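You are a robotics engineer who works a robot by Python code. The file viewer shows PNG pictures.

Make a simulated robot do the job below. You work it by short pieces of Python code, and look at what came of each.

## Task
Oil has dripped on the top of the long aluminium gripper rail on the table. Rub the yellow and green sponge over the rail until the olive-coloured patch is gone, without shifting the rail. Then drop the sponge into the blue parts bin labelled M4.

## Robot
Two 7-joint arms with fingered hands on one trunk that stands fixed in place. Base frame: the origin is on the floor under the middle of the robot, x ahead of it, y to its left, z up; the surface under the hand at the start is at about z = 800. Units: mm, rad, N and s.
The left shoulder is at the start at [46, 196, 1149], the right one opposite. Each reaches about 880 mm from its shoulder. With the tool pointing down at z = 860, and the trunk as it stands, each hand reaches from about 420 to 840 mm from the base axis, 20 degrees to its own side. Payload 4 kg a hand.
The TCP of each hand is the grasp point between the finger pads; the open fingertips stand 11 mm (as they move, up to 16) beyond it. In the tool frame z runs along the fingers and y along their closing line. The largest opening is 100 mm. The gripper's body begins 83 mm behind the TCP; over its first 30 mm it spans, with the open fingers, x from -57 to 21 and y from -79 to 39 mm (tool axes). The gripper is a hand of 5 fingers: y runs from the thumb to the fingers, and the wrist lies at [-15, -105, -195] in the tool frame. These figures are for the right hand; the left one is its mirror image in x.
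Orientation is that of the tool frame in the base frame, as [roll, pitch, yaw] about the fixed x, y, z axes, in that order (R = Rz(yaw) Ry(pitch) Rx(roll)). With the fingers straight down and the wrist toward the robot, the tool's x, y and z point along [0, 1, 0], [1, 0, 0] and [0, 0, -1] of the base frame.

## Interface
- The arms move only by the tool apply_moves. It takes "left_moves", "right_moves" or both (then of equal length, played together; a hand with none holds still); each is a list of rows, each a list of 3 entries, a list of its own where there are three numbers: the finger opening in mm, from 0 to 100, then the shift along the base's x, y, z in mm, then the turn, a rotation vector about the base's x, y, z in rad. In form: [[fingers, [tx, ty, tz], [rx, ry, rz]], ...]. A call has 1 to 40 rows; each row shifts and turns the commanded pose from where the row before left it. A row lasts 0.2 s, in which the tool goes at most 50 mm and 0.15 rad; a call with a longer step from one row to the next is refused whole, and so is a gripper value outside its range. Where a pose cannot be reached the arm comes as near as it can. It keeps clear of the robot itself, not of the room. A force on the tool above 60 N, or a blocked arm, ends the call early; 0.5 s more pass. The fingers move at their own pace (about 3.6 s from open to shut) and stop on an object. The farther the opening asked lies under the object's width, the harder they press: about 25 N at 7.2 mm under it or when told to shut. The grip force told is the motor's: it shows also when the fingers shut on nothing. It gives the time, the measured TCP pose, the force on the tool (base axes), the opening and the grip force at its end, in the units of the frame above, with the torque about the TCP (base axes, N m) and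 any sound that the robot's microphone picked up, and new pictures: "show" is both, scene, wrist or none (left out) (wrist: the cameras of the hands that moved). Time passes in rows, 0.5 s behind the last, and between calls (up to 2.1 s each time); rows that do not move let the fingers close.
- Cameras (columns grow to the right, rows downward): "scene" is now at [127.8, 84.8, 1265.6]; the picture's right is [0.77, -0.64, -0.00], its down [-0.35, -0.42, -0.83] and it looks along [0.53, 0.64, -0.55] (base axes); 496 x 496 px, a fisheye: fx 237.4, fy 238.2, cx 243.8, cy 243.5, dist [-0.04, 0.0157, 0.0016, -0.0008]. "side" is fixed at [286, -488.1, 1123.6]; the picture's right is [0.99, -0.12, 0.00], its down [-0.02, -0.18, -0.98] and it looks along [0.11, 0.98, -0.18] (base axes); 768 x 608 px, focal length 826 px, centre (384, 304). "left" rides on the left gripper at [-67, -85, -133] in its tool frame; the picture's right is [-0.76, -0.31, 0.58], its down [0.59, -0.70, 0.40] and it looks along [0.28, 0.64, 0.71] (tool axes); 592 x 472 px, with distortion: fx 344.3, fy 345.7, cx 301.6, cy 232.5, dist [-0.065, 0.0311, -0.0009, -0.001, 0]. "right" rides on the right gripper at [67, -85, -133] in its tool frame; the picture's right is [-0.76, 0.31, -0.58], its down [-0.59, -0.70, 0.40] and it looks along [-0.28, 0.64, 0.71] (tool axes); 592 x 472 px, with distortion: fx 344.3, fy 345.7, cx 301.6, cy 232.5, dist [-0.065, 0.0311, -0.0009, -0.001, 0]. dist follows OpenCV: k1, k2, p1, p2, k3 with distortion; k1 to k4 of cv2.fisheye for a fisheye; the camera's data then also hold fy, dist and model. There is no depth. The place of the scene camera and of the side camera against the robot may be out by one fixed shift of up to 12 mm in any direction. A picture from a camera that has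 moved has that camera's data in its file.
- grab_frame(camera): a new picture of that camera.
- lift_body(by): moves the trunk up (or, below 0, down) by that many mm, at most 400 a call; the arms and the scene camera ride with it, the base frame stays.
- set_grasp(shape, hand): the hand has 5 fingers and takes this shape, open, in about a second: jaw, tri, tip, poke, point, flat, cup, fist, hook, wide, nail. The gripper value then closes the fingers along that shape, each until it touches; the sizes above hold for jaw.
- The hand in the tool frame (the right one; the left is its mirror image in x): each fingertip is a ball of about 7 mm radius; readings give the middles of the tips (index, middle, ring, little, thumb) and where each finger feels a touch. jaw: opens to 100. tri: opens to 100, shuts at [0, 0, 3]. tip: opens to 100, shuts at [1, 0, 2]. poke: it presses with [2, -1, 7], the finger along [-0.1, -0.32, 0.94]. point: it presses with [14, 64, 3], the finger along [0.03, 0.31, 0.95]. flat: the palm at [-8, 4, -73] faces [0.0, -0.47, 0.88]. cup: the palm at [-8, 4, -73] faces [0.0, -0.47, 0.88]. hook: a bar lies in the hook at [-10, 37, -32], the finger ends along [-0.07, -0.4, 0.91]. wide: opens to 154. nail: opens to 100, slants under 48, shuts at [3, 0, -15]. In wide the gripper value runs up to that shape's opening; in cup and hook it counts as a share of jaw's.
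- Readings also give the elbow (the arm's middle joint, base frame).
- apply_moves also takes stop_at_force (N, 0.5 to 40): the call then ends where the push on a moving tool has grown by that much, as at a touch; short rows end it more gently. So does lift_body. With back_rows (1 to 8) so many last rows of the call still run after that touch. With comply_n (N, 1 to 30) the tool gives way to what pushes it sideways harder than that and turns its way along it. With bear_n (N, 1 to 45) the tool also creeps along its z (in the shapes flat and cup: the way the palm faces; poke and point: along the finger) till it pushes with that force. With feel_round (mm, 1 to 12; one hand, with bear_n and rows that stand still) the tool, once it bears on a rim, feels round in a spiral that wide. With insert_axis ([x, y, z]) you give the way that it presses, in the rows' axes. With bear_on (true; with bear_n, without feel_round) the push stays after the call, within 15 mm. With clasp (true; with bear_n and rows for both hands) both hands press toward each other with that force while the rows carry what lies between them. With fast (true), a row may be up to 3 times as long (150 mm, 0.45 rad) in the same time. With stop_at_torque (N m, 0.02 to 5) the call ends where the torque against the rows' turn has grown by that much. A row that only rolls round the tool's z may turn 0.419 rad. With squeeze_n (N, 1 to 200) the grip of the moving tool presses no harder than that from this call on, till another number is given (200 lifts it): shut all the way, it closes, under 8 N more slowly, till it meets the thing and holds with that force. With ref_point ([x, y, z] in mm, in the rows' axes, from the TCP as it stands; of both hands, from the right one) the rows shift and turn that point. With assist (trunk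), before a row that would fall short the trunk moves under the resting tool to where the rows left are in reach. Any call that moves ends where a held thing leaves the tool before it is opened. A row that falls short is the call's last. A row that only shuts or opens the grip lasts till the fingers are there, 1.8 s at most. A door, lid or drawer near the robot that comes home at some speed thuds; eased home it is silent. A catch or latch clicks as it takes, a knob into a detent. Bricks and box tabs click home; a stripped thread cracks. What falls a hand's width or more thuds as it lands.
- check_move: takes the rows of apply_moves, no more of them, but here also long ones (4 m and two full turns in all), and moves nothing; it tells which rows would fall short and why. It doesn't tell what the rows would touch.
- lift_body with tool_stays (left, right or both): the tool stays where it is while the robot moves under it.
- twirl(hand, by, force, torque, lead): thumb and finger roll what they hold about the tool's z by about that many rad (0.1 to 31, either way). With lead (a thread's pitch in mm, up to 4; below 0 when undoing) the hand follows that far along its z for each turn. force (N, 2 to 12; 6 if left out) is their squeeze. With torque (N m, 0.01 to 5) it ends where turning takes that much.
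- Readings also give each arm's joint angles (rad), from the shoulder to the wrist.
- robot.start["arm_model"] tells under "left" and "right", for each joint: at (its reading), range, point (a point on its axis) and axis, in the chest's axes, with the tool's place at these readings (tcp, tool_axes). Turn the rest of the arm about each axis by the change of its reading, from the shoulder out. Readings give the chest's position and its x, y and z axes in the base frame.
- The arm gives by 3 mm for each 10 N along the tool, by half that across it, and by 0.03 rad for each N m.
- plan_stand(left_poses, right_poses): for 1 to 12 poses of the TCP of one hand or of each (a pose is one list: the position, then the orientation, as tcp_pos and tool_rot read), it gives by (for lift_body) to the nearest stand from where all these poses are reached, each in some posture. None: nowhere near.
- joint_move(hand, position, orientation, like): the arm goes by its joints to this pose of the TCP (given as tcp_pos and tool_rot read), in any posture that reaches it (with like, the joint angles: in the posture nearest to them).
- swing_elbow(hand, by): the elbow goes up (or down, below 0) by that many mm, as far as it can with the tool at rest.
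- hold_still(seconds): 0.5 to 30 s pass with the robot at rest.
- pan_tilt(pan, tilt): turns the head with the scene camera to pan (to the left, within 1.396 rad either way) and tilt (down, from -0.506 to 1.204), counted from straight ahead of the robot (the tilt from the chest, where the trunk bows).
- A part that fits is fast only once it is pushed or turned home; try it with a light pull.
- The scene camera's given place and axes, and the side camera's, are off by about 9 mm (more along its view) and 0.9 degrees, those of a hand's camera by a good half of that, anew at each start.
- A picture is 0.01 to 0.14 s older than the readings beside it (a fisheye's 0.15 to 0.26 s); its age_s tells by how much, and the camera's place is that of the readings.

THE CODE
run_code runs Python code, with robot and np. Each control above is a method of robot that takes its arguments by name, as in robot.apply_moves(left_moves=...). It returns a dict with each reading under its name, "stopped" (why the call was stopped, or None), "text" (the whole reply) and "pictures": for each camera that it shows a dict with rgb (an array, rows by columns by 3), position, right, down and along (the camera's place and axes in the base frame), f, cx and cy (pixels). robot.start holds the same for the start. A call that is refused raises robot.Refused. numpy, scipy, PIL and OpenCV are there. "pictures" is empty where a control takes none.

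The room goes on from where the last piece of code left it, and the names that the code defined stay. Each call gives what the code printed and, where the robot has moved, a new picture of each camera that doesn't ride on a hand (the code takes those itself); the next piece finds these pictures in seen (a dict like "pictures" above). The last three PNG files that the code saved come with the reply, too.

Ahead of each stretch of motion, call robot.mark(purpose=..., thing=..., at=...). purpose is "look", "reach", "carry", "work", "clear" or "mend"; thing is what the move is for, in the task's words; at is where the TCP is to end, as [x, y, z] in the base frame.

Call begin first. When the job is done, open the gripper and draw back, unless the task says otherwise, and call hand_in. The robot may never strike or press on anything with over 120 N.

Request:
begin()

```text
The code runs in /workdir/runs/start0.
clock: 0.0
left_tcp_pos: [293.2, 430.7, 1146.1]
left_tool_rot: [-3.141, 0.0, 1.573]
left_force: [0.3, -0.6, 0.8]
left_torque: [0.03, -0.01, -0.01]
left_gripper_width: 99.9
left_grasp_force: 0.0
left_shape: jaw
left_fingertips: [[-6.2, 55.1, 0.1], [11.1, 57.8, 3.6], [28.1, 57.8, -0.6], [43.1, 53.0, -21.6], [-0.3, -58.4, 3.0]]
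left_joint angles: [-0.077, 1.265, 1.206, 2.231, 1.63, -1.991, 0.408]
left_elbow: [45.9, 531.6, 1070.4]
right_tcp_pos: [583.1, 95.0, 1117.9]
right_tool_rot: [3.141, 0.0, 1.569]
right_force: [0.2, -0.7, 0.4]
right_torque: [0.04, 0.01, 0.0]
right_gripper_width: 100.1
right_grasp_force: 0.0
right_shape: jaw
right_fingertips: [[5.7, 55.3, 0.1], [-11.6, 57.1, 4.6], [-27.6, 57.0, -0.2], [-43.1, 52.8, -20.9], [-0.3, -57.1, 3.2]]
right_joint angles: [2.044, 0.147, -1.597, 1.436, -1.819, 1.475, -1.836]
right_elbow: [365.7, -216.4, 1279.3]
trunk travel left (down, up): [-347.0, 399.0]
chest position: [27.3, 0.1, 1150.1]
chest axes: [[0.9961, 0.0003, -0.0884], [-0.0003, 1.0, -0.0002], [0.0884, 0.0002, 0.9961]]
head pan, tilt: [0.88, 0.583]
at 0 s; pictures: scene, side
```

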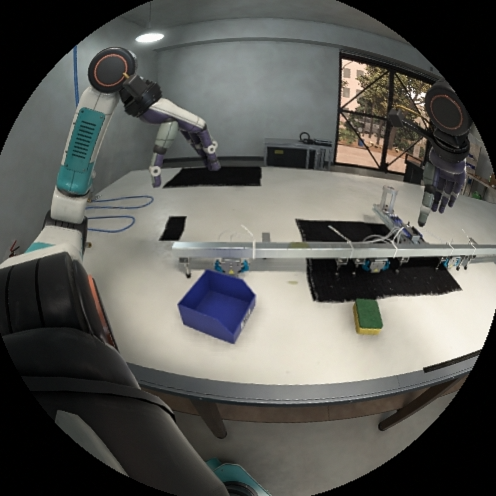

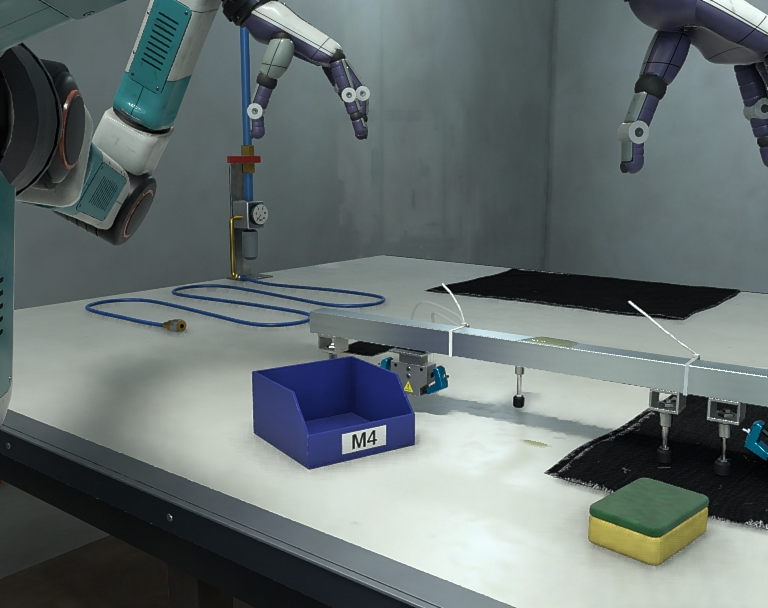

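```python
import cv2, json
from PIL import Image
print(robot.start.keys())
P={}
for c in ['scene','side','left','right']:
    r=robot.grab_frame(camera=c)
    p=r['pictures'][c]
    P[c]=p
    print(c,{k:v for k,v in p.items() if k!='rgb'})
def save(p,name,box=None,s=2):
    im=Image.fromarray(np.asarray(p['rgb'] if isinstance(p,dict) else p).astype(np.uint8))
    if box: im=im.crop(box)
    im=im.resize((int(im.width*s),int(im.height*s)),Image.BICUBIC)
    im.save(name)
save(P['scene'],'a.png',(150,170,496,370),4)
save(P['left'],'b.png',None,1.7)
save(P['right'],'c.png',None,1.7)
print(robot.start['arm_model'])
```

```text
dict_keys(['stopped', 'text', 'clock', 'left_tcp_pos', 'left_tool_rot', 'left_force', 'left_torque', 'left_gripper_width', 'left_grasp_force', 'left_shape', 'left_fingertips', 'left_joint angles', 'left_elbow', 'right_tcp_pos', 'right_tool_rot', 'right_force', 'right_torque', 'right_gripper_width', 'right_grasp_force', 'right_shape', 'right_fingertips', 'right_joint angles', 'right_elbow', 'trunk travel left (down, up)', 'chest position', 'chest axes', 'head pan, tilt', 'pictures', 'arm_model'])
scene {'position': array([ 127.8,   84.8, 1265.6]), 'right': array([ 7.710e-01, -6.368e-01, -2.000e-04]), 'down': array([-0.351 , -0.4247, -0.8345]), 'along': array([ 0.5314,  0.6434, -0.551 ]), 'f': 237.4, 'cx': 243.8, 'cy': 243.5, 'fy': 238.2, 'dist': array([-0.04  ,  0.0157,  0.0016, -0.0008]), 'model': 'fisheye', 'age_s': 0.219}
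side {'position': array([ 286. , -488.1, 1123.6]), 'right': array([ 0.9932, -0.1162,  0.    ]), 'down': array([-0.021 , -0.1797, -0.9835]), 'along': array([ 0.1143,  0.9768, -0.1809]), 'f': 826.3, 'cx': 384.0, 'cy': 304.0, 'age_s': 0.128}
left {'position': array([ 206.9,  364.2, 1279.5]), 'right': array([-0.3065, -0.7577, -0.5762]), 'down': array([-0.7033,  0.5881, -0.3993]), 'along': array([ 0.6414,  0.2829, -0.7131]), 'f': 344.3, 'cx': 301.6, 'cy': 232.5, 'fy': 345.7, 'dist': array([-0.065 ,  0.0311, -0.0009, -0.001 ,  0.    ]), 'model': 'radial', 'age_s': 0.121}
right {'position': array([ 498.6,  161.2, 1250.8]), 'right': array([ 0.3079, -0.7573,  0.5759]), 'down': array([-0.703 , -0.5889, -0.3986]), 'along': array([ 0.641 , -0.2821, -0.7138]), 'f': 344.3, 'cx': 301.6, 'cy': 232.5, 'fy': 345.7, 'dist': array([-0.065 ,  0.0311, -0.0009, -0.001 ,  0.    ]), 'model': 'radial', 'age_s': 0.107}
{'left': {'at': [-0.0761, 1.26467, 1.20532, 2.23071, 1.62926, -1.99107, 0.40753], 'range': [[-1.15192, 2.96706], [-0.40143, 2.56563], [-2.56563, 2.56563], [0.03491, 2.51327], [-2.86234, 2.86234], [-2.00713, 2.00713], [-3.00197, 3.00197]], 'point': [[19.5, 125.0, 0.3], [19.5, 196.0, 0.3], [17.2, 294.2, -30.6], [24.6, 531.8, -76.6], [67.3, 523.2, 19.9], [142.4, 445.2, 206.1], [179.3, 445.2, 165.2]], 'axis': [[0.0, -1.0, -0.0002], [0.9971, 0.0, -0.0757], [0.0228, -0.9535, 0.3004], [0.9055, -0.1076, -0.4105], [-0.3488, 0.3622, -0.8644], [-0.2942, -0.918, -0.2659], [-0.67, -0.0003, 0.7423]], 'slides': [False, False, False, False, False, False, False], 'tcp': [264.5, 430.3, 21.2], 'tool_axes': [[0.0, 1.0, 0.0003], [0.9961, 0.0, 0.0884], [0.0884, 0.0003, -0.9961]]}, 'right': {'at': [2.04378, 0.14661, -1.59645, 1.43641, -1.81898, 1.47463, -1.83644], 'range': [[-1.15192, 2.96706], [-0.40143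, 2.56563], [-2.56563, 2.56563], [0.03491, 2.51327], [-2.86234, 2.86234], [-2.00713, 2.00713], [-3.00197, 3.00197]], 'point': [[19.5, -125.4, 0.2], [19.5, -196.4, 0.2], [110.2, -211.4, 46.7], [326.1, -216.4, 156.3], [378.2, -127.5, 180.3], [433.8, 79.4, 202.6], [470.7, 79.4, 161.8]], 'axis': [[0.0, -1.0, -0.0002], [0.4558, 0.0002, -0.8901], [0.8805, -0.1461, 0.4509], [-0.4523, 0.0252, 0.8915], [0.2582, 0.9605, 0.1039], [-0.7164, 0.2625, -0.6464], [0.67, 0.0002, -0.7424]], 'slides': [False, False, False, False, False, False, False], 'tcp': [555.8, 94.5, 17.7], 'tool_axes': [[-0.0002, 1.0, 0.0002], [0.9961, 0.0002, 0.0883], [0.0883, 0.0002, -0.9961]]}}
at 0 s; pictures: a.png, b.png, c.png
```

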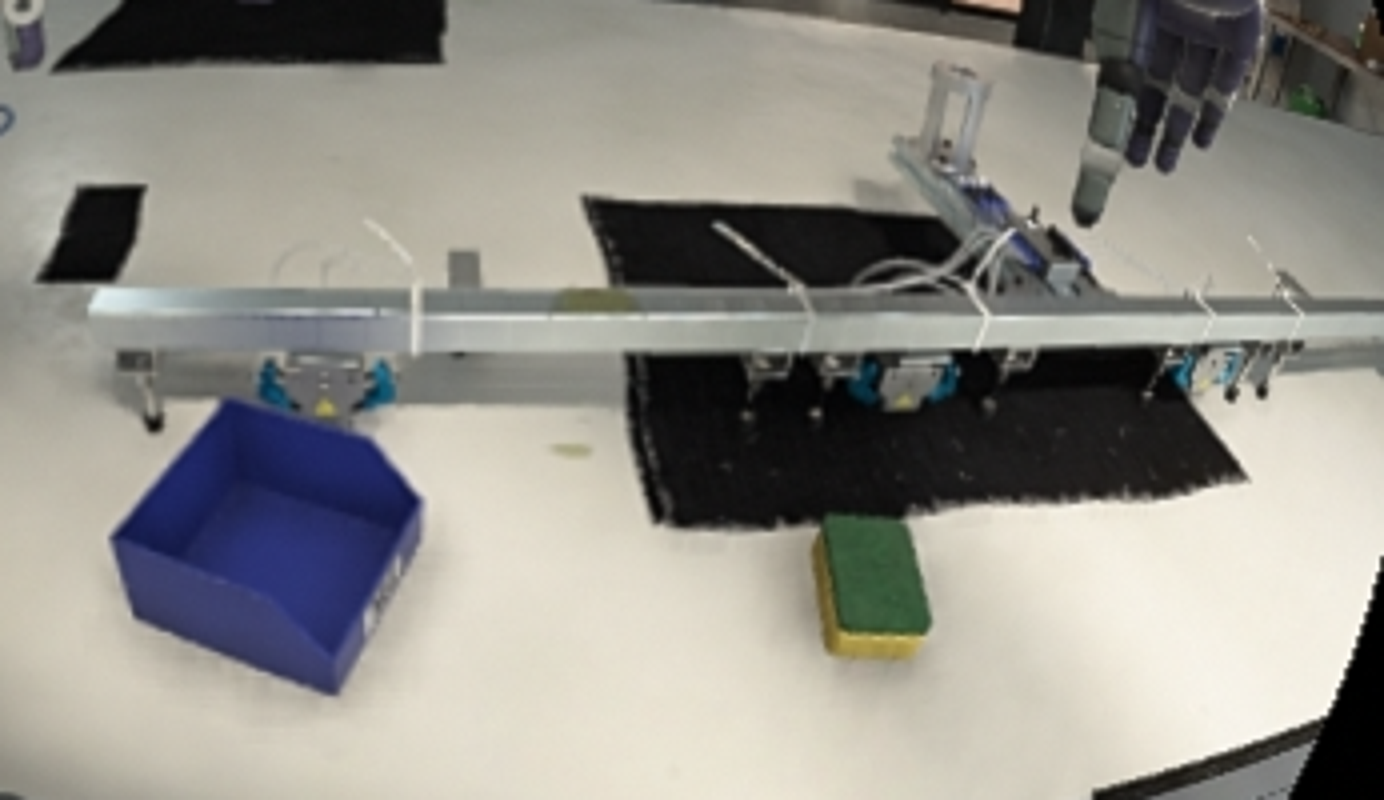

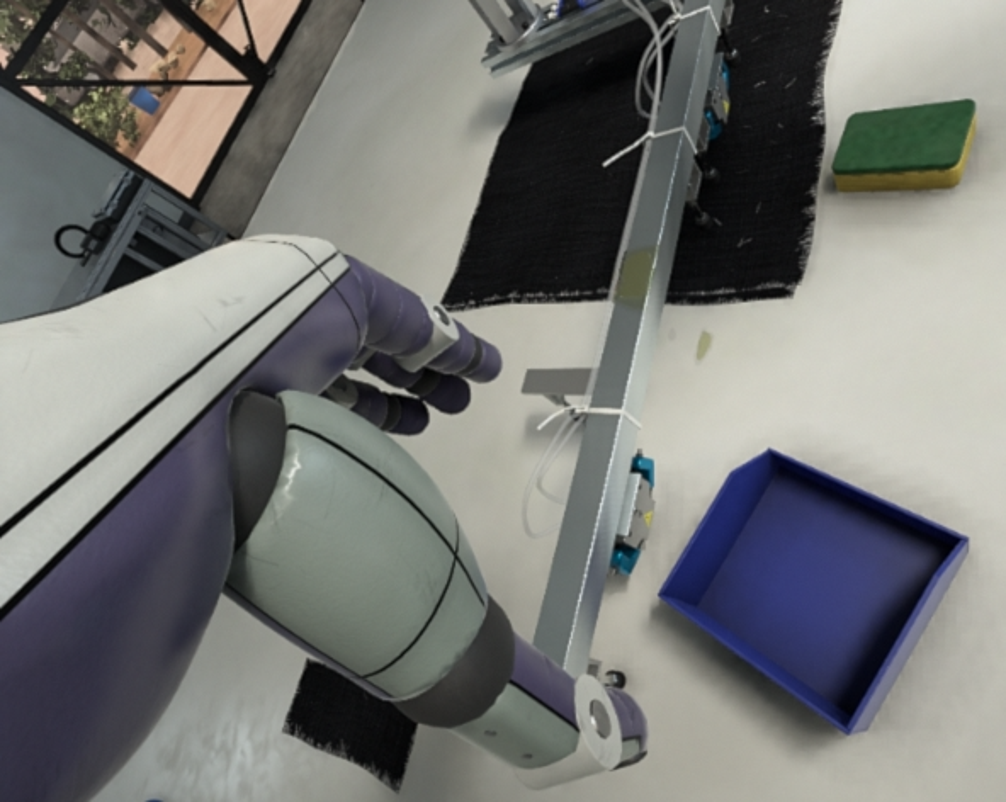

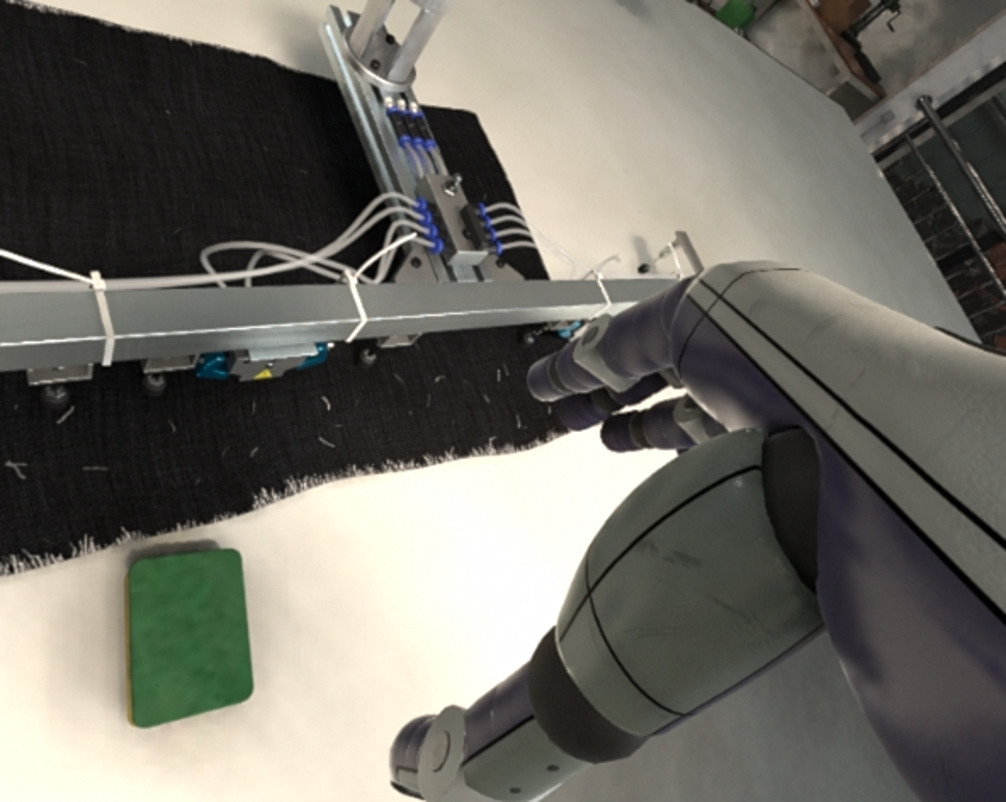

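```python
from PIL import ImageDraw
def Kof(p): return np.array([[p['f'],0,p['cx']],[0,p.get('fy',p['f']),p['cy']],[0,0,1.]])
def Rof(p): return np.array([p['right'],p['down'],p['along']],float).T
def ray(p,u,v):
    K=Kof(p); pt=np.array([[[u,v]]],float)
    m=p.get('model')
    if m=='fisheye': x=cv2.fisheye.undistortPoints(pt,K,np.array(p['dist'],float))[0,0]
    elif m: x=cv2.undistortPoints(pt,K,np.array(p['dist'],float))[0,0]
    else: x=np.array([(u-p['cx'])/p['f'],(v-p['cy'])/p['f']])
    d=Rof(p)@np.array([x[0],x[1],1.]); return np.array(p['position'],float),d/np.linalg.norm(d)
def proj(p,X):
    X=np.atleast_2d(np.array(X,float)); c=(X-np.array(p['position']))@Rof(p)
    K=Kof(p); m=p.get('model'); z=np.zeros(3)
    if m=='fisheye': return cv2.fisheye.projectPoints(c[None],z,z,K,np.array(p['dist'],float))[0][0]
    return cv2.projectPoints(c,z,z,K,np.array(p['dist'],float) if m else np.zeros(5))[0][:,0]
def onz(p,u,v,z):
    o,d=ray(p,u,v); return o+d*(z-o[2])/d[2]
def tri(obs):
    A=np.zeros((3,3));b=np.zeros(3);rs=[ray(*o) for o in obs]
    for o,d in rs:
        M=np.eye(3)-np.outer(d,d);A+=M;b+=M@o
    X=np.linalg.solve(A,b)
    return X,[round(float(np.linalg.norm(np.cross(X-o,d))),1) for o,d in rs]
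def grid(p,name,box,s,step=10):
    im=Image.fromarray(np.asarray(p['rgb']).astype(np.uint8)).crop(box)
    im=im.resize((int(im.width*s),int(im.height*s)),Image.BICUBIC)
    d=ImageDraw.Draw(im)
    for u in range((box[0]//step+1)*step,box[2],step):
        x=(u+.5-box[0])*s; d.line([(x,0),(x,8)],fill='red'); d.text((x-8,9),str(u),fill='red')
        for v in range((box[1]//step+1)*step,box[3],step):
            y=(v+.5-box[1])*s; d.ellipse([x-1,y-1,x+1,y+1],fill='red')
    for v in range((box[1]//step+1)*step,box[3],step):
        y=(v+.5-box[1])*s; d.line([(0,y),(8,y)],fill='red'); d.text((10,y-5),str(v),fill='red')
    if name: im.save(name)
    return im
def montage(ims,name,cols=2):
    w=max(i.width for i in ims);h=max(i.height for i in ims)
    M=Image.new('RGB',(w*cols,h*((len(ims)+cols-1)//cols)))
    for k,i in enumerate(ims): M.paste(i,((k%cols)*w,(k//cols)*h))
    M.save(name)
montage([grid(P['side'],None,(575,455,725,580),4.5),grid(P['left'],None,(480,35,592,130),6),grid(P['right'],None,(45,310,195,440),4.4),grid(P['scene'],None,(335,285,405,345),9.5)],'a.png')
grid(P['side'],'b.png',(420,270,768,450),4)
grid(P['left'],'c.png',(290,50,460,280),5)
```

```text
at 0 s; pictures: a.png, b.png, c.png
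```

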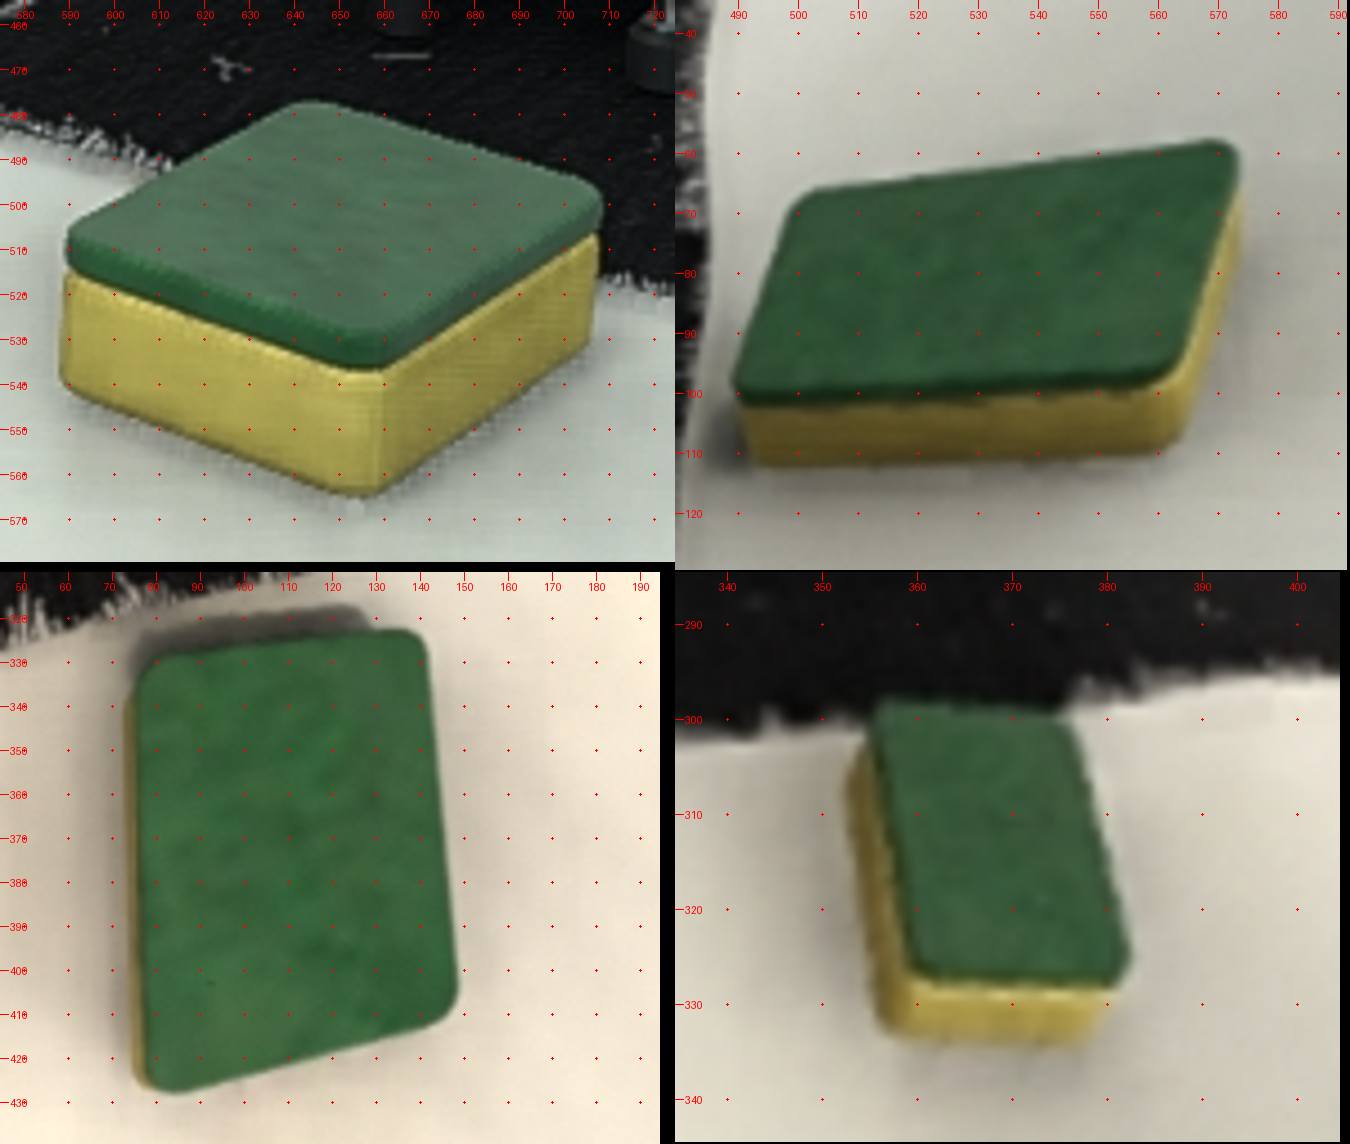

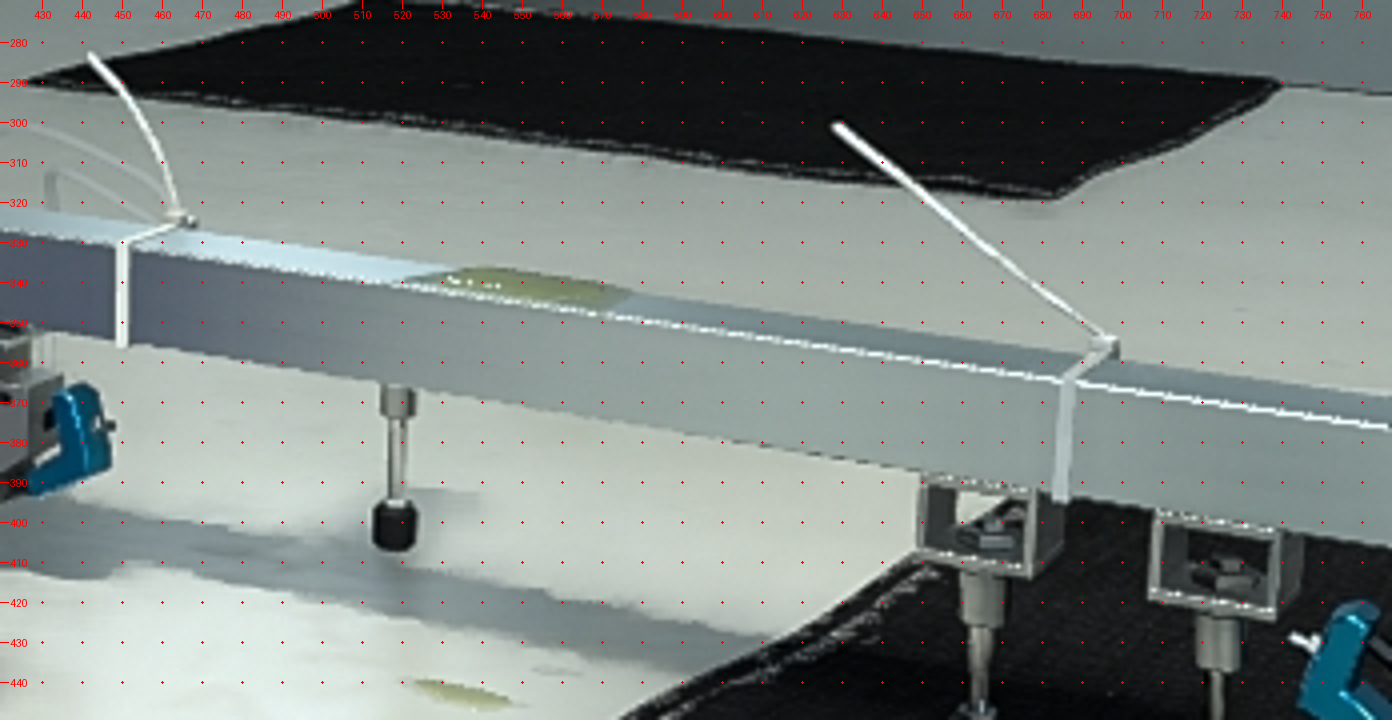

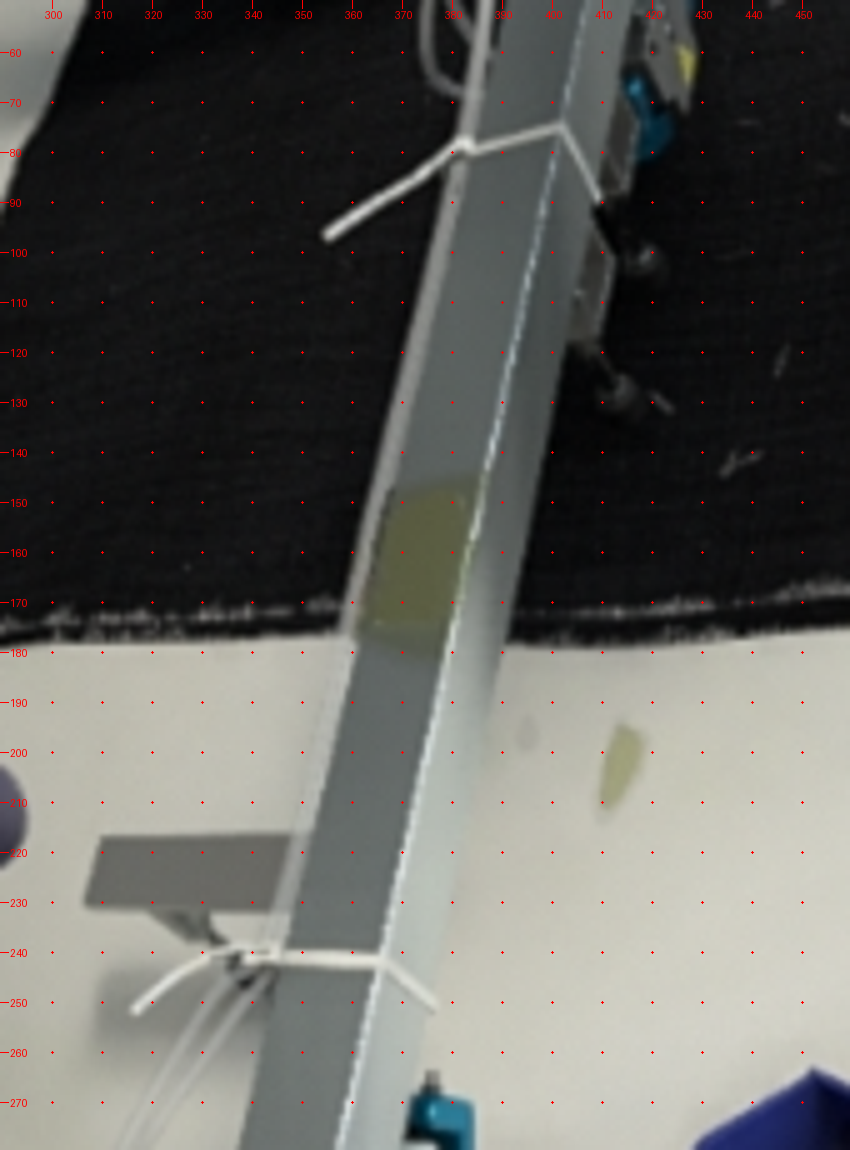

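```python
montage([grid(P['side'],None,(240,300,430,480),3.6),grid(P['left'],None,(380,255,580,440),3.4),grid(P['scene'],None,(165,235,280,350),5.6),grid(P['right'],None,(0,120,260,240),2.6)],'a.png')
grid(P['scene'],'b.png',(230,210,420,310),7)
grid(P['right'],'c.png',(0,120,260,250),5)
```

```text
at 0 s; pictures: a.png, b.png, c.png
```

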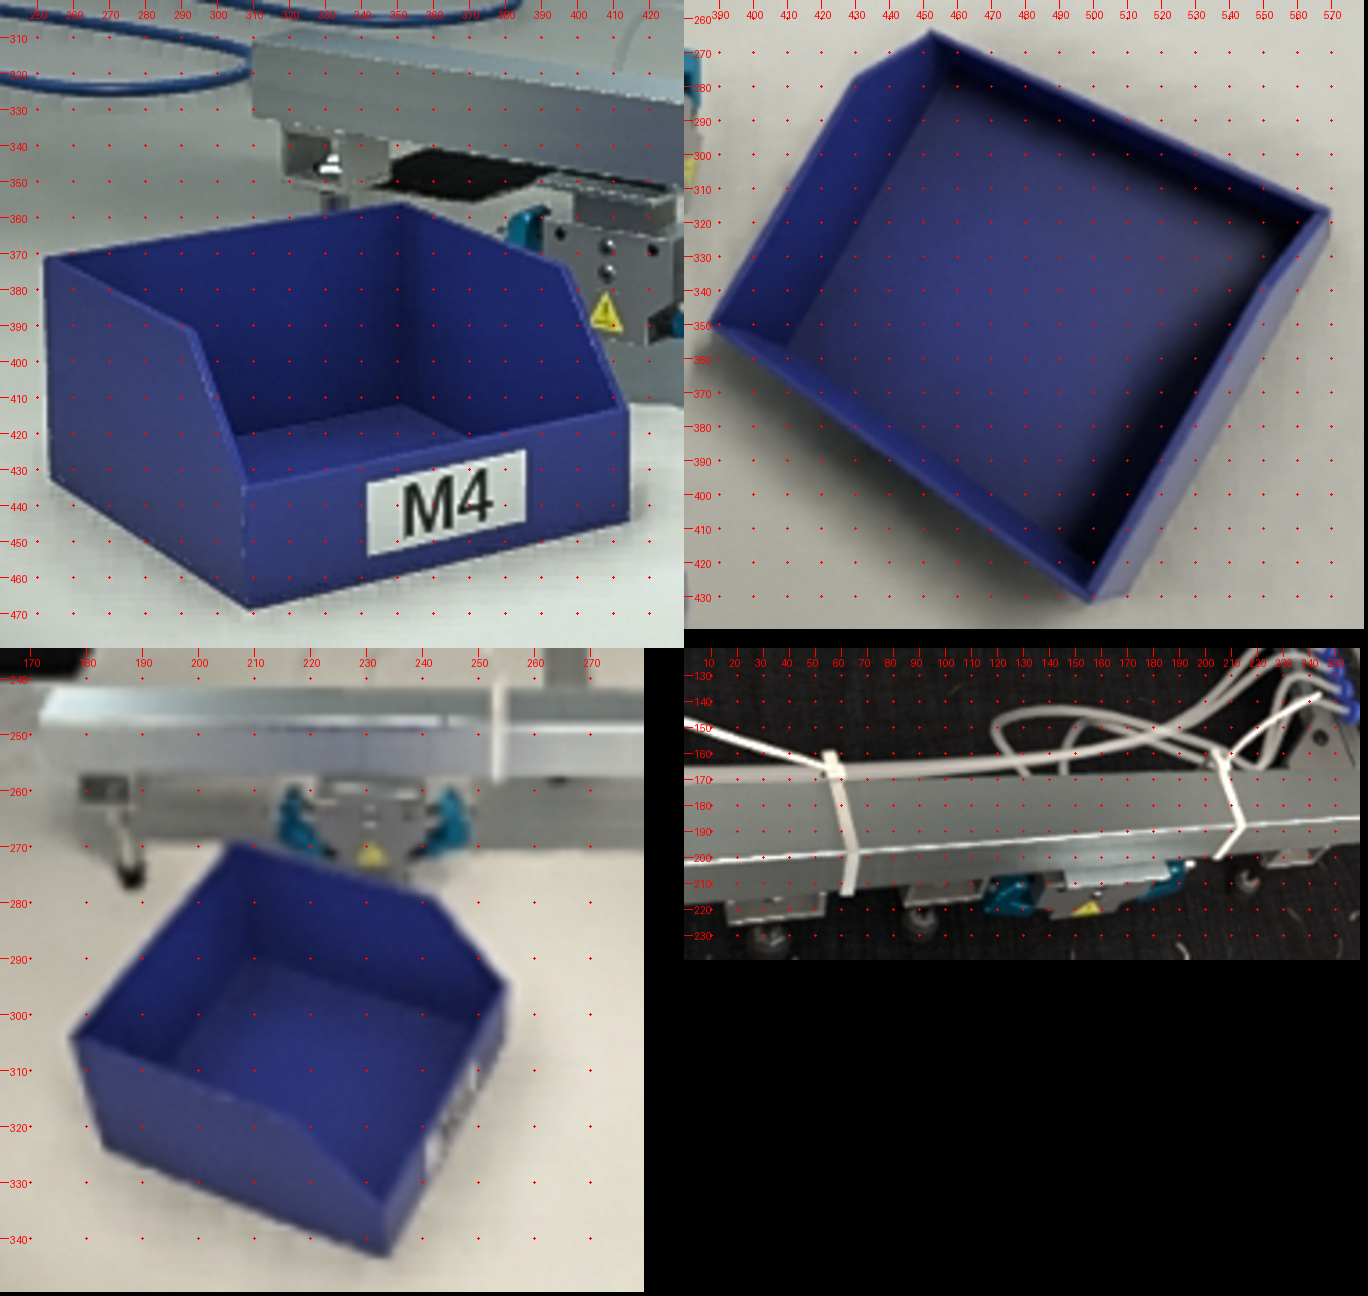

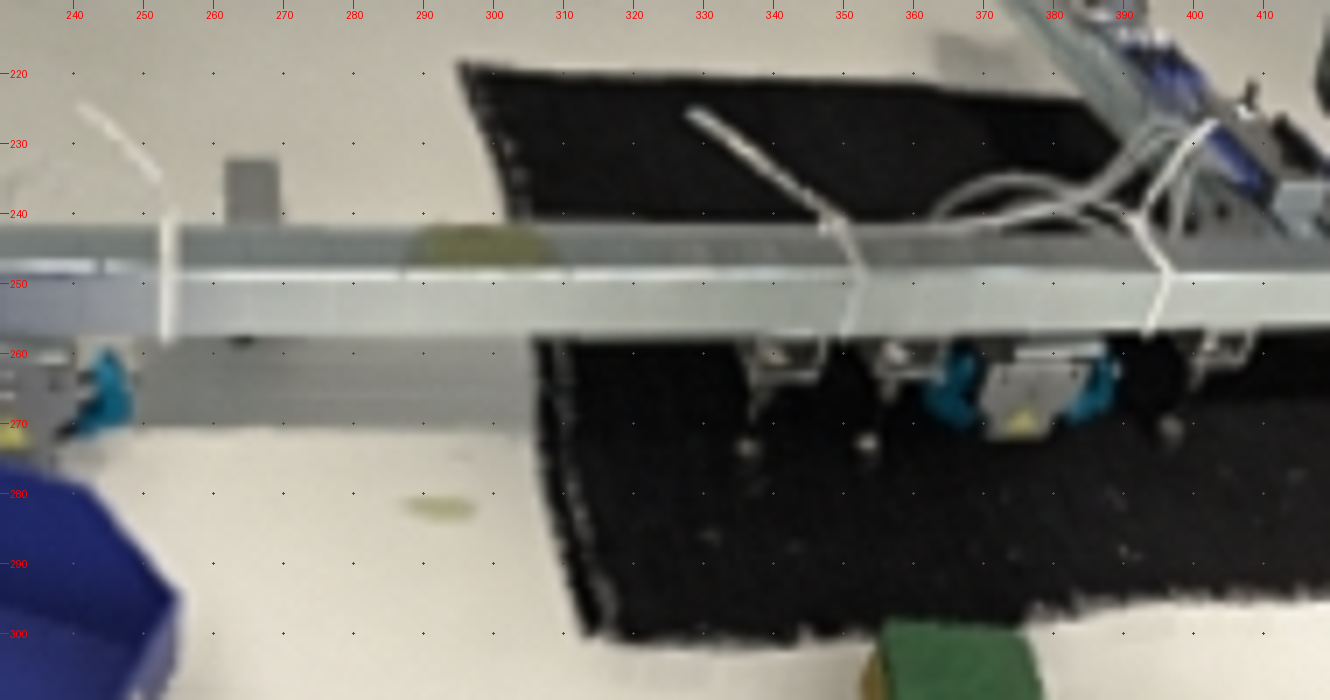

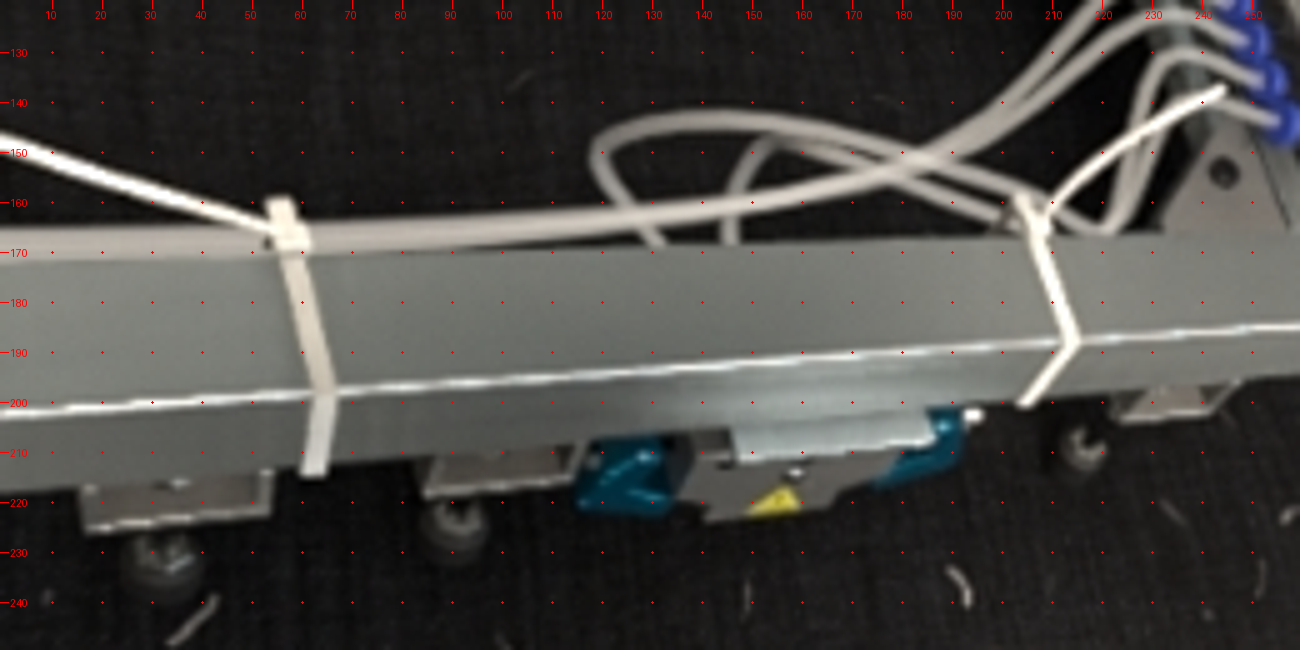

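```python
from scipy.spatial.transform import Rotation as Ro
def TR(r,h): return np.array(r[h+'_tcp_pos'],float),Ro.from_euler('xyz',r[h+'_tool_rot']).as_matrix()
def tips(r,h):
    t,R=TR(r,h); return np.array(r[h+'_fingertips'])@R.T+t
S=robot.start
def marks(im,p,X,box,s,col='cyan',r=3):
    d=ImageDraw.Draw(im)
    for u,v in proj(p,X):
        x=(u+.5-box[0])*s;y=(v+.5-box[1])*s; d.ellipse([x-r,y-r,x+r,y+r],outline=col)
    return im
ims=[]
for c,h,box,s in [('side','left',(235,70,385,160),4.4),('side','right',(600,90,768,190),4),('scene','left',(140,140,235,197),7),('scene','right',(400,180,485,235),7),('left','left',(200,180,320,270),4.6),('right','right',(295,190,415,280),4.6)]:
    ims.append(marks(grid(P[c],None,box,s),P[c],tips(S,h),box,s))
    print(c,h,proj(P[c],tips(S,h)).round(1).tolist())
montage(ims,'a.png')
grid(P['left'],'b.png',(350,0,500,60),6)
```

```text
side left [[343.2, 131.0], [344.6, 134.6], [343.5, 131.1], [338.2, 112.5], [237.3, 133.5]]
side right [[761.5, 159.9], [776.7, 166.4], [790.2, 159.9], [800.6, 129.3], [619.6, 164.5]]
scene left [[217.4, 173.9], [213.5, 173.5], [208.5, 169.6], [201.6, 158.2], [156.2, 191.0]]
scene right [[432.1, 212.7], [438.4, 217.8], [445.5, 218.9], [454.9, 213.5], [426.5, 232.5]]
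left left [[280.9, 214.4], [262.5, 231.0], [238.3, 244.5], [196.6, 251.8], [351.9, 419.1]]
right right [[322.7, 216.0], [339.8, 234.4], [363.6, 246.7], [405.9, 254.2], [251.7, 420.7]]
at 0 s; pictures: a.png, b.png
```

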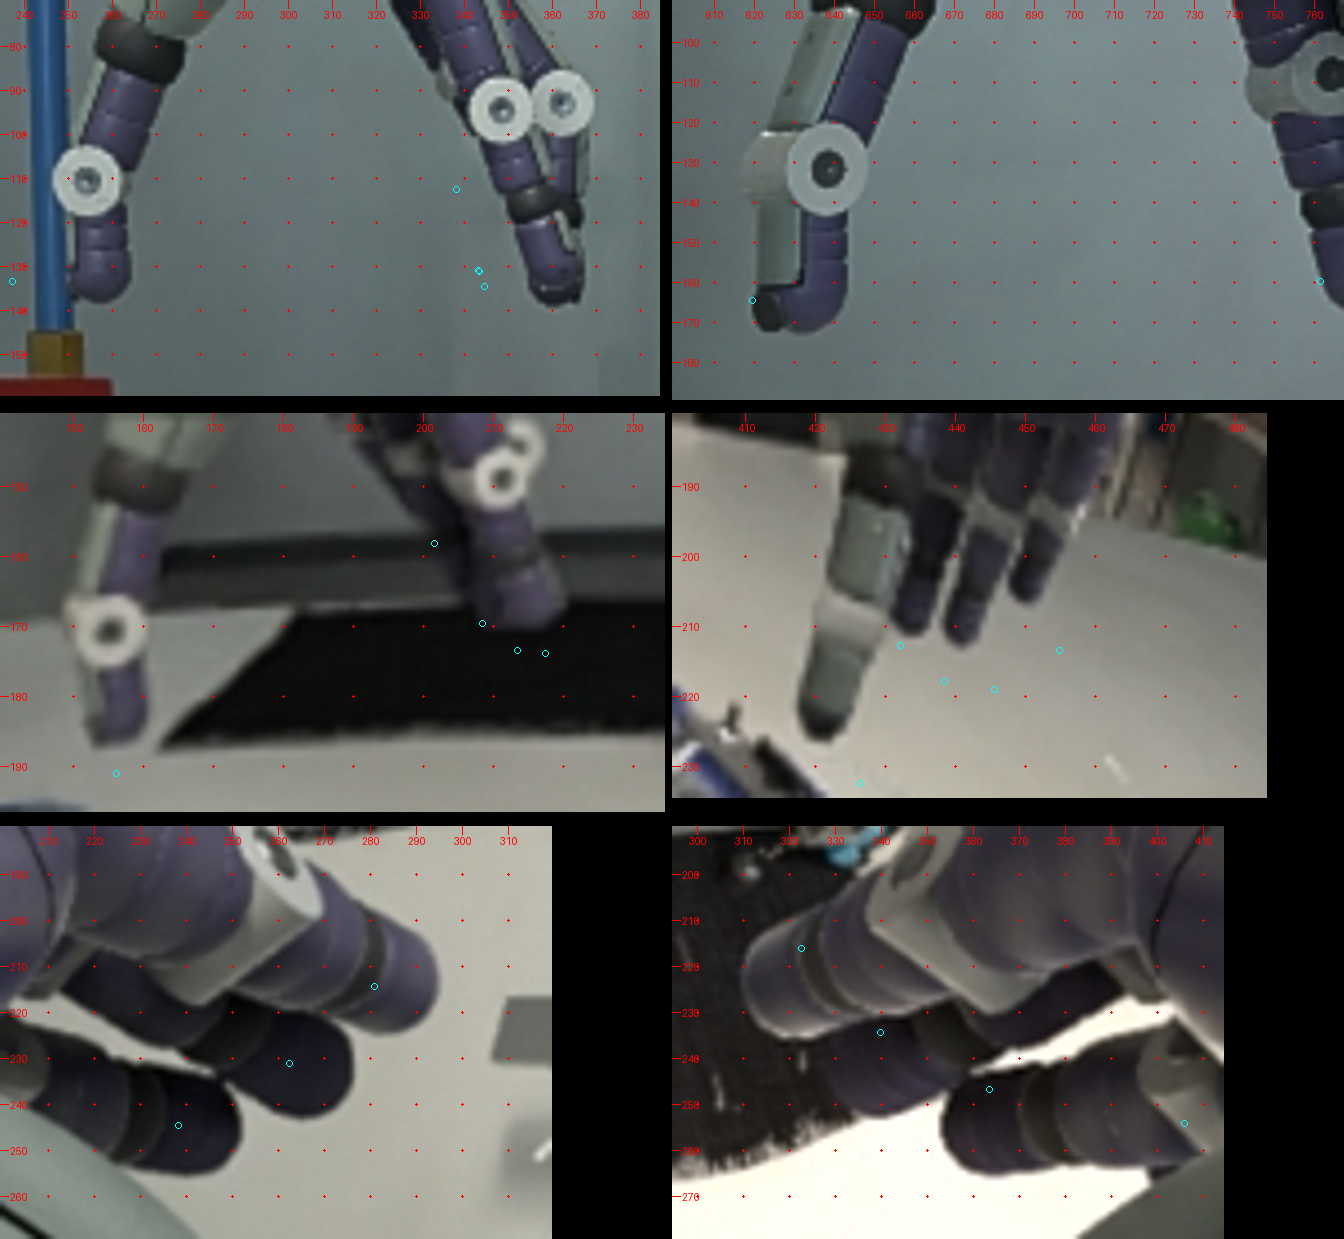

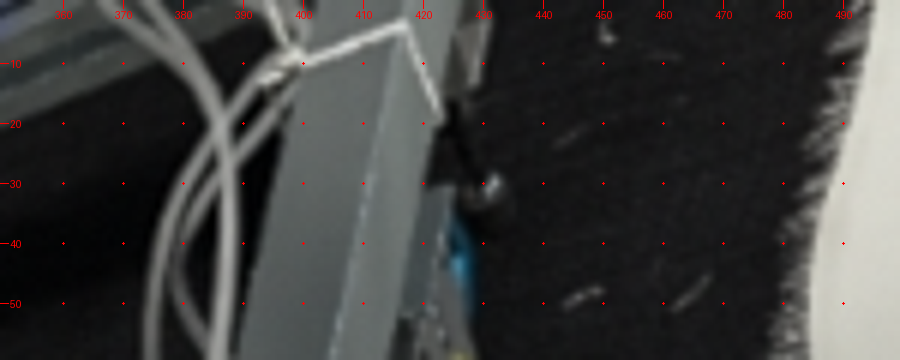

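```python
from scipy.optimize import least_squares
tl,tr=tips(S,'left'),tips(S,'right')
known=[('side',tl[4],(257,131.5)),('side',tl[1],(361,132.5)),('side',tr[4],(632,163.5)),
('scene',tl[4],(156.3,183.3)),('scene',tl[0],(216,166)),('scene',tr[4],(421.3,222.8)),('scene',tr[1],(434,208.3)),('scene',tr[2],(441,210)),('scene',tr[3],(450,204)),
('left',tl[0],(283.5,213.5)),('left',tl[1],(265,231.5)),('left',tl[2],(241,244.5)),
('right',tr[0],(321,224.5)),('right',tr[1],(339.5,241.5)),('right',tr[2],(364,254.5))]
L={'sA':dict(scene=(359.6,327),right=(77.5,430),left=(562.5,95.5),side=(585,506)),
'sB':dict(scene=(383.3,327.5),right=(149.5,409.5),left=(575.5,57),side=(657,530)),
'sC':dict(scene=(376,298.7),right=(141,321.5),left=(499.5,66.2),side=(712,496.5)),
'sD':dict(scene=(355.5,297.5),right=(76,329.5),left=(488,100),side=(642,475.5)),
'T1t':dict(side=(450,330),left=(366.5,241.7),scene=(253.6,248.5)),
'T1b':dict(side=(450,356),left=(376.5,251),scene=(253.3,258.3)),
'T1tip':dict(side=(442,283),left=(316,252),scene=(241,224.3)),
'T1h':dict(side=(464,324),left=(343,240.5),scene=(253.6,241)),
'T2t':dict(side=(686.5,364),left=(402,75),scene=(352.5,248.7),right=(64.5,198)),
'T2b':dict(side=(684.5,394.5),left=(409.5,90),scene=(350,258),right=(62,214.5)),
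'T2tip':dict(side=(628,300.5),left=(354.5,97),scene=(327.7,225.3)),
'T2h':dict(side=(696,355.5),left=(382.5,78.5),right=(57.5,166.5),scene=(349,241.5)),
'T3t':dict(left=(416.5,3.3),scene=(396.3,248.5),right=(214,188)),
'T3b':dict(left=(423,19.5),scene=(393.3,257),right=(204,201)),
'T3tip':dict(scene=(403,227),right=(244.5,137.5)),
'bBL':dict(side=(252,371),left=(499,432),scene=(177,304)),
'bBR':dict(side=(351,356),left=(387,349),scene=(206,269)),
'bFR':dict(side=(414,412),left=(452,263.5),scene=(255.3,294.7)),
'bFL':dict(side=(307.5,435),left=(569.5,316.5),scene=(233.5,334)),
'bFL0':dict(side=(308.5,469),scene=(234,343.3)),
'bBL0':dict(side=(253.5,432.5),scene=(183.3,323.8)),
'drip':dict(side=(535,443),left=(413.5,203.5),scene=(292.5,282))}
cams=['scene','side','left','right']
def corr(p,x):
    q=dict(p);R=Rof(p); q['position']=np.array(p['position'])+R@x[:3]
    R2=R@Ro.from_rotvec(x[3:]).as_matrix(); q['right'],q['down'],q['along']=R2.T
    return q
names=list(L)
X0=np.array([tri([(P[c],*uv) for c,uv in L[n].items()])[0] for n in names])
def res(x):
    Q={c:corr(P[c],x[6*i:6*i+6]) for i,c in enumerate(cams)}
    X=x[24:].reshape(-1,3);r=[]
    for i,c in enumerate(cams):
        r+=list(x[6*i:6*i+3]/(9 if i<2 else 3.5))+list(x[6*i+3:6*i+6]/(0.012 if i<2 else 0.007))
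    for c,Xk,uv in known: r+=list((proj(Q[c],Xk)[0]-uv)/1.5)
    for n,Xn in zip(names,X):
        for c,uv in L[n].items(): r+=list((proj(Q[c],Xn)[0]-uv)/(0.6 if c=='scene' else 0.9))
    return np.array(r)
sol=least_squares(res,np.r_[np.zeros(24),X0.ravel()],x_scale='jac',loss='soft_l1')
CC={c:sol.x[6*i:6*i+6] for i,c in enumerate(cams)}
np.set_printoptions(suppress=True,precision=3,linewidth=160)
print(CC,np.sqrt(np.mean(sol.fun**2)))
Q={c:corr(P[c],CC[c]) for c in cams}
W=dict(zip(names,sol.x[24:].reshape(-1,3)))
for n,x0 in zip(names,X0): print(n,W[n].round(1),x0.round(1),tri([(Q[c],*uv) for c,uv in L[n].items()])[1])
```

```text
{'scene': array([ 3.481, 16.137, -8.922, -0.   , -0.   ,  0.005]), 'side': array([ -2.732,   2.304, -14.047,  -0.002,  -0.016,  -0.003]), 'left': array([-2.407, -0.506,  5.473, -0.003,  0.002,  0.002]), 'right': array([-0.371, -3.577,  4.188,  0.005,  0.006,  0.001])} 0.475949760876626
sA [512.9 123.7 832.5] [512.6 126.2 842.8] [1.4, 0.2, 1.2, 0.5]
sB [553.   73.5 833.2] [551.9  76.5 842.9] [1.2, 1.1, 0.6, 0.9]
sC [627.  131.9 832.4] [625.3 134.4 842.2] [1.6, 1.0, 0.5, 1.0]
sD [586.4 181.3 833.2] [585.7 183.  843. ] [1.1, 0.5, 0.6, 0.6]
T1t [453.8 434.9 916. ] [461.7 438.8 920.3] [0.2, 0.4, 0.6]
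T1b [454.3 435.6 884.3] [462.  439.3 889. ] [0.4, 0.1, 0.5]
T1tip [452.3 484.3 964.2] [461.5 489.4 967.4] [0.2, 0.4, 0.6]
T1h [475.8 460.4 917.4] [484.4 464.8 920.9] [0.4, 0.7, 0.8]
T2t [659.6 258.  915.8] [659.4 258.8 922.4] [0.3, 0.5, 0.4, 0.4]
T2b [659.  257.4 884.3] [658.7 258.4 891.4] [0.2, 0.5, 0.3, 0.4]
T2tip [627.5 334.7 966.2] [636.  338.5 970.2] [0.4, 0.7, 0.9]
T2h [680.7 281.9 918.2] [680.8 282.4 924.5] [0.6, 1.0, 0.7, 0.6]
T3t [776.1 156.4 917.1] [744.9 162.5 944.6] [0.6, 0.4, 0.3]
T3b [775.4 156.2 885.5] [744.7 162.2 914.9] [0.6, 0.8, 0.6]
T3tip [820.6 164.5 970.6] [ 769.4  167.9 1007.1] [0.1, 0.1]
bBL [222.3 425.2 875.1] [230.1 426.5 884.9] [0.6, 0.4, 0.3]
bBR [340.4 486.6 874.7] [347.7 489.4 881.2] [0.3, 0.9, 1.0]
bFR [402.2 368.  838.4] [408.7 370.9 844.9] [1.1, 0.5, 1.4]
bFL [284.6 306.3 838.4] [291.8 310.2 848. ] [0.8, 0.9, 1.6]
bFL0 [285.3 307.  801.3] [300.9 327.7 799.3] [0.7, 0.7]
bBL0 [222.7 426.1 801.1] [237.9 450.4 798.2] [0.3, 0.3]
drip [538.5 359.6 800.8] [545.6 363.1 806.7] [0.2, 0.5, 0.4]
at 0 s; pictures: none, as the robot has not moved
```

```python
ua=(W['T2t']-W['T1t']);ua[2]=0;ua/=np.linalg.norm(ua); un=np.array([-ua[1],ua[0],0])
O=W['T1t']
def rc(X): d=np.array(X)-O; return np.array([d@ua,d@un,X[2]]).round(1)
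print(ua,un,np.degrees(np.arctan2(ua[1],ua[0])))
for c,uv in [('left',(367.5,147)),('left',(386,143.5)),('left',(378,182)),('left',(361,178)),('scene',(287.5,248)),('scene',(309,248)),('scene',(290,242.3)),('scene',(306,242.3)),('side',(520,339.5)),('side',(578,343))]:
    X=onz(Q[c],*uv,916);print(c,X.round(1),rc(X))
for n in ['T1tip','T1h','T2t','T2tip','T2h','T3t','bBR','bFR']: print(n,rc(W[n]))
print('rail end',rc(onz(Q['scene'],172,247,916)))
# top-down views
def ortho(p,z,x0=100,x1=950,y0=-100,y1=750,s=1.):
    xs=np.arange(x1,x0,-1/s);ys=np.arange(y1,y0,-1/s)
    G=np.array(np.meshgrid(xs,ys,indexing='ij')).reshape(2,-1).T
    uv=proj(p,np.c_[G,np.full(len(G),z)]).reshape(len(xs),len(ys),2).astype(np.float32)
    return Image.fromarray(cv2.remap(np.asarray(p['rgb']).astype(np.uint8),uv[...,0],uv[...,1],cv2.INTER_CUBIC))
montage([ortho(Q['scene'],801,s=.8),ortho(Q['left'],916,s=.8)],'a.png')
sc=np.mean([W[k] for k in ['sA','sB','sC','sD']],0); bc=np.mean([W[k] for k in ['bBL','bBR','bFR','bFL']],0)
sl=(W['sD']-W['sA']+W['sC']-W['sB'])/2; sw=(W['sB']-W['sA']+W['sC']-W['sD'])/2
print(sc,bc,np.linalg.norm(sl),np.degrees(np.arctan2(sl[1],sl[0])),np.linalg.norm(sw),np.degrees(np.arctan2(sw[1],sw[0])))
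```

```text
[ 0.758 -0.652  0.   ] [0.652 0.758 0.   ] -40.69693100005427
left [585.6 362.9 916. ] [146.8  31.3 916. ]
left [567.6 340.4 916. ] [147.9   2.5 916. ]
left [520.7 380.3 916. ] [ 86.3   2.2 916. ]
left [545.6 395.7 916. ] [ 95.1  30.2 916. ]
scene [520.9 379.9 916. ] [ 86.7   2.1 916. ]
scene [564.8 342.6 916. ] [144.2   2.4 916. ]
scene [546.3 393.3 916. ] [ 97.1  28.8 916. ]
scene [580.3 364.8 916. ] [141.6  29.3 916. ]
side [522.9 378.4 916. ] [ 89.2   2.2 916. ]
side [581.8 355.4 916. ] [148.8  23.1 916. ]
T1tip [-33.4  36.5 964.2]
T1h [  0.   33.7 917.4]
T2t [271.3  -0.  915.8]
T2tip [197.   37.3 966.2]
T2h [271.8  31.9 918.2]
T3t [425.9  -1.  917.1]
bBR [-119.7  -34.7  874.7]
bFR [  4.4 -84.4 838.4]
rail end [-215.2    2.9  916. ]
[569.84  127.607 832.824] [312.374 396.535 856.664] 93.87142671047299 38.17082832224288 64.08079574516188 -50.98858072765529
at 0 s; pictures: a.png
```

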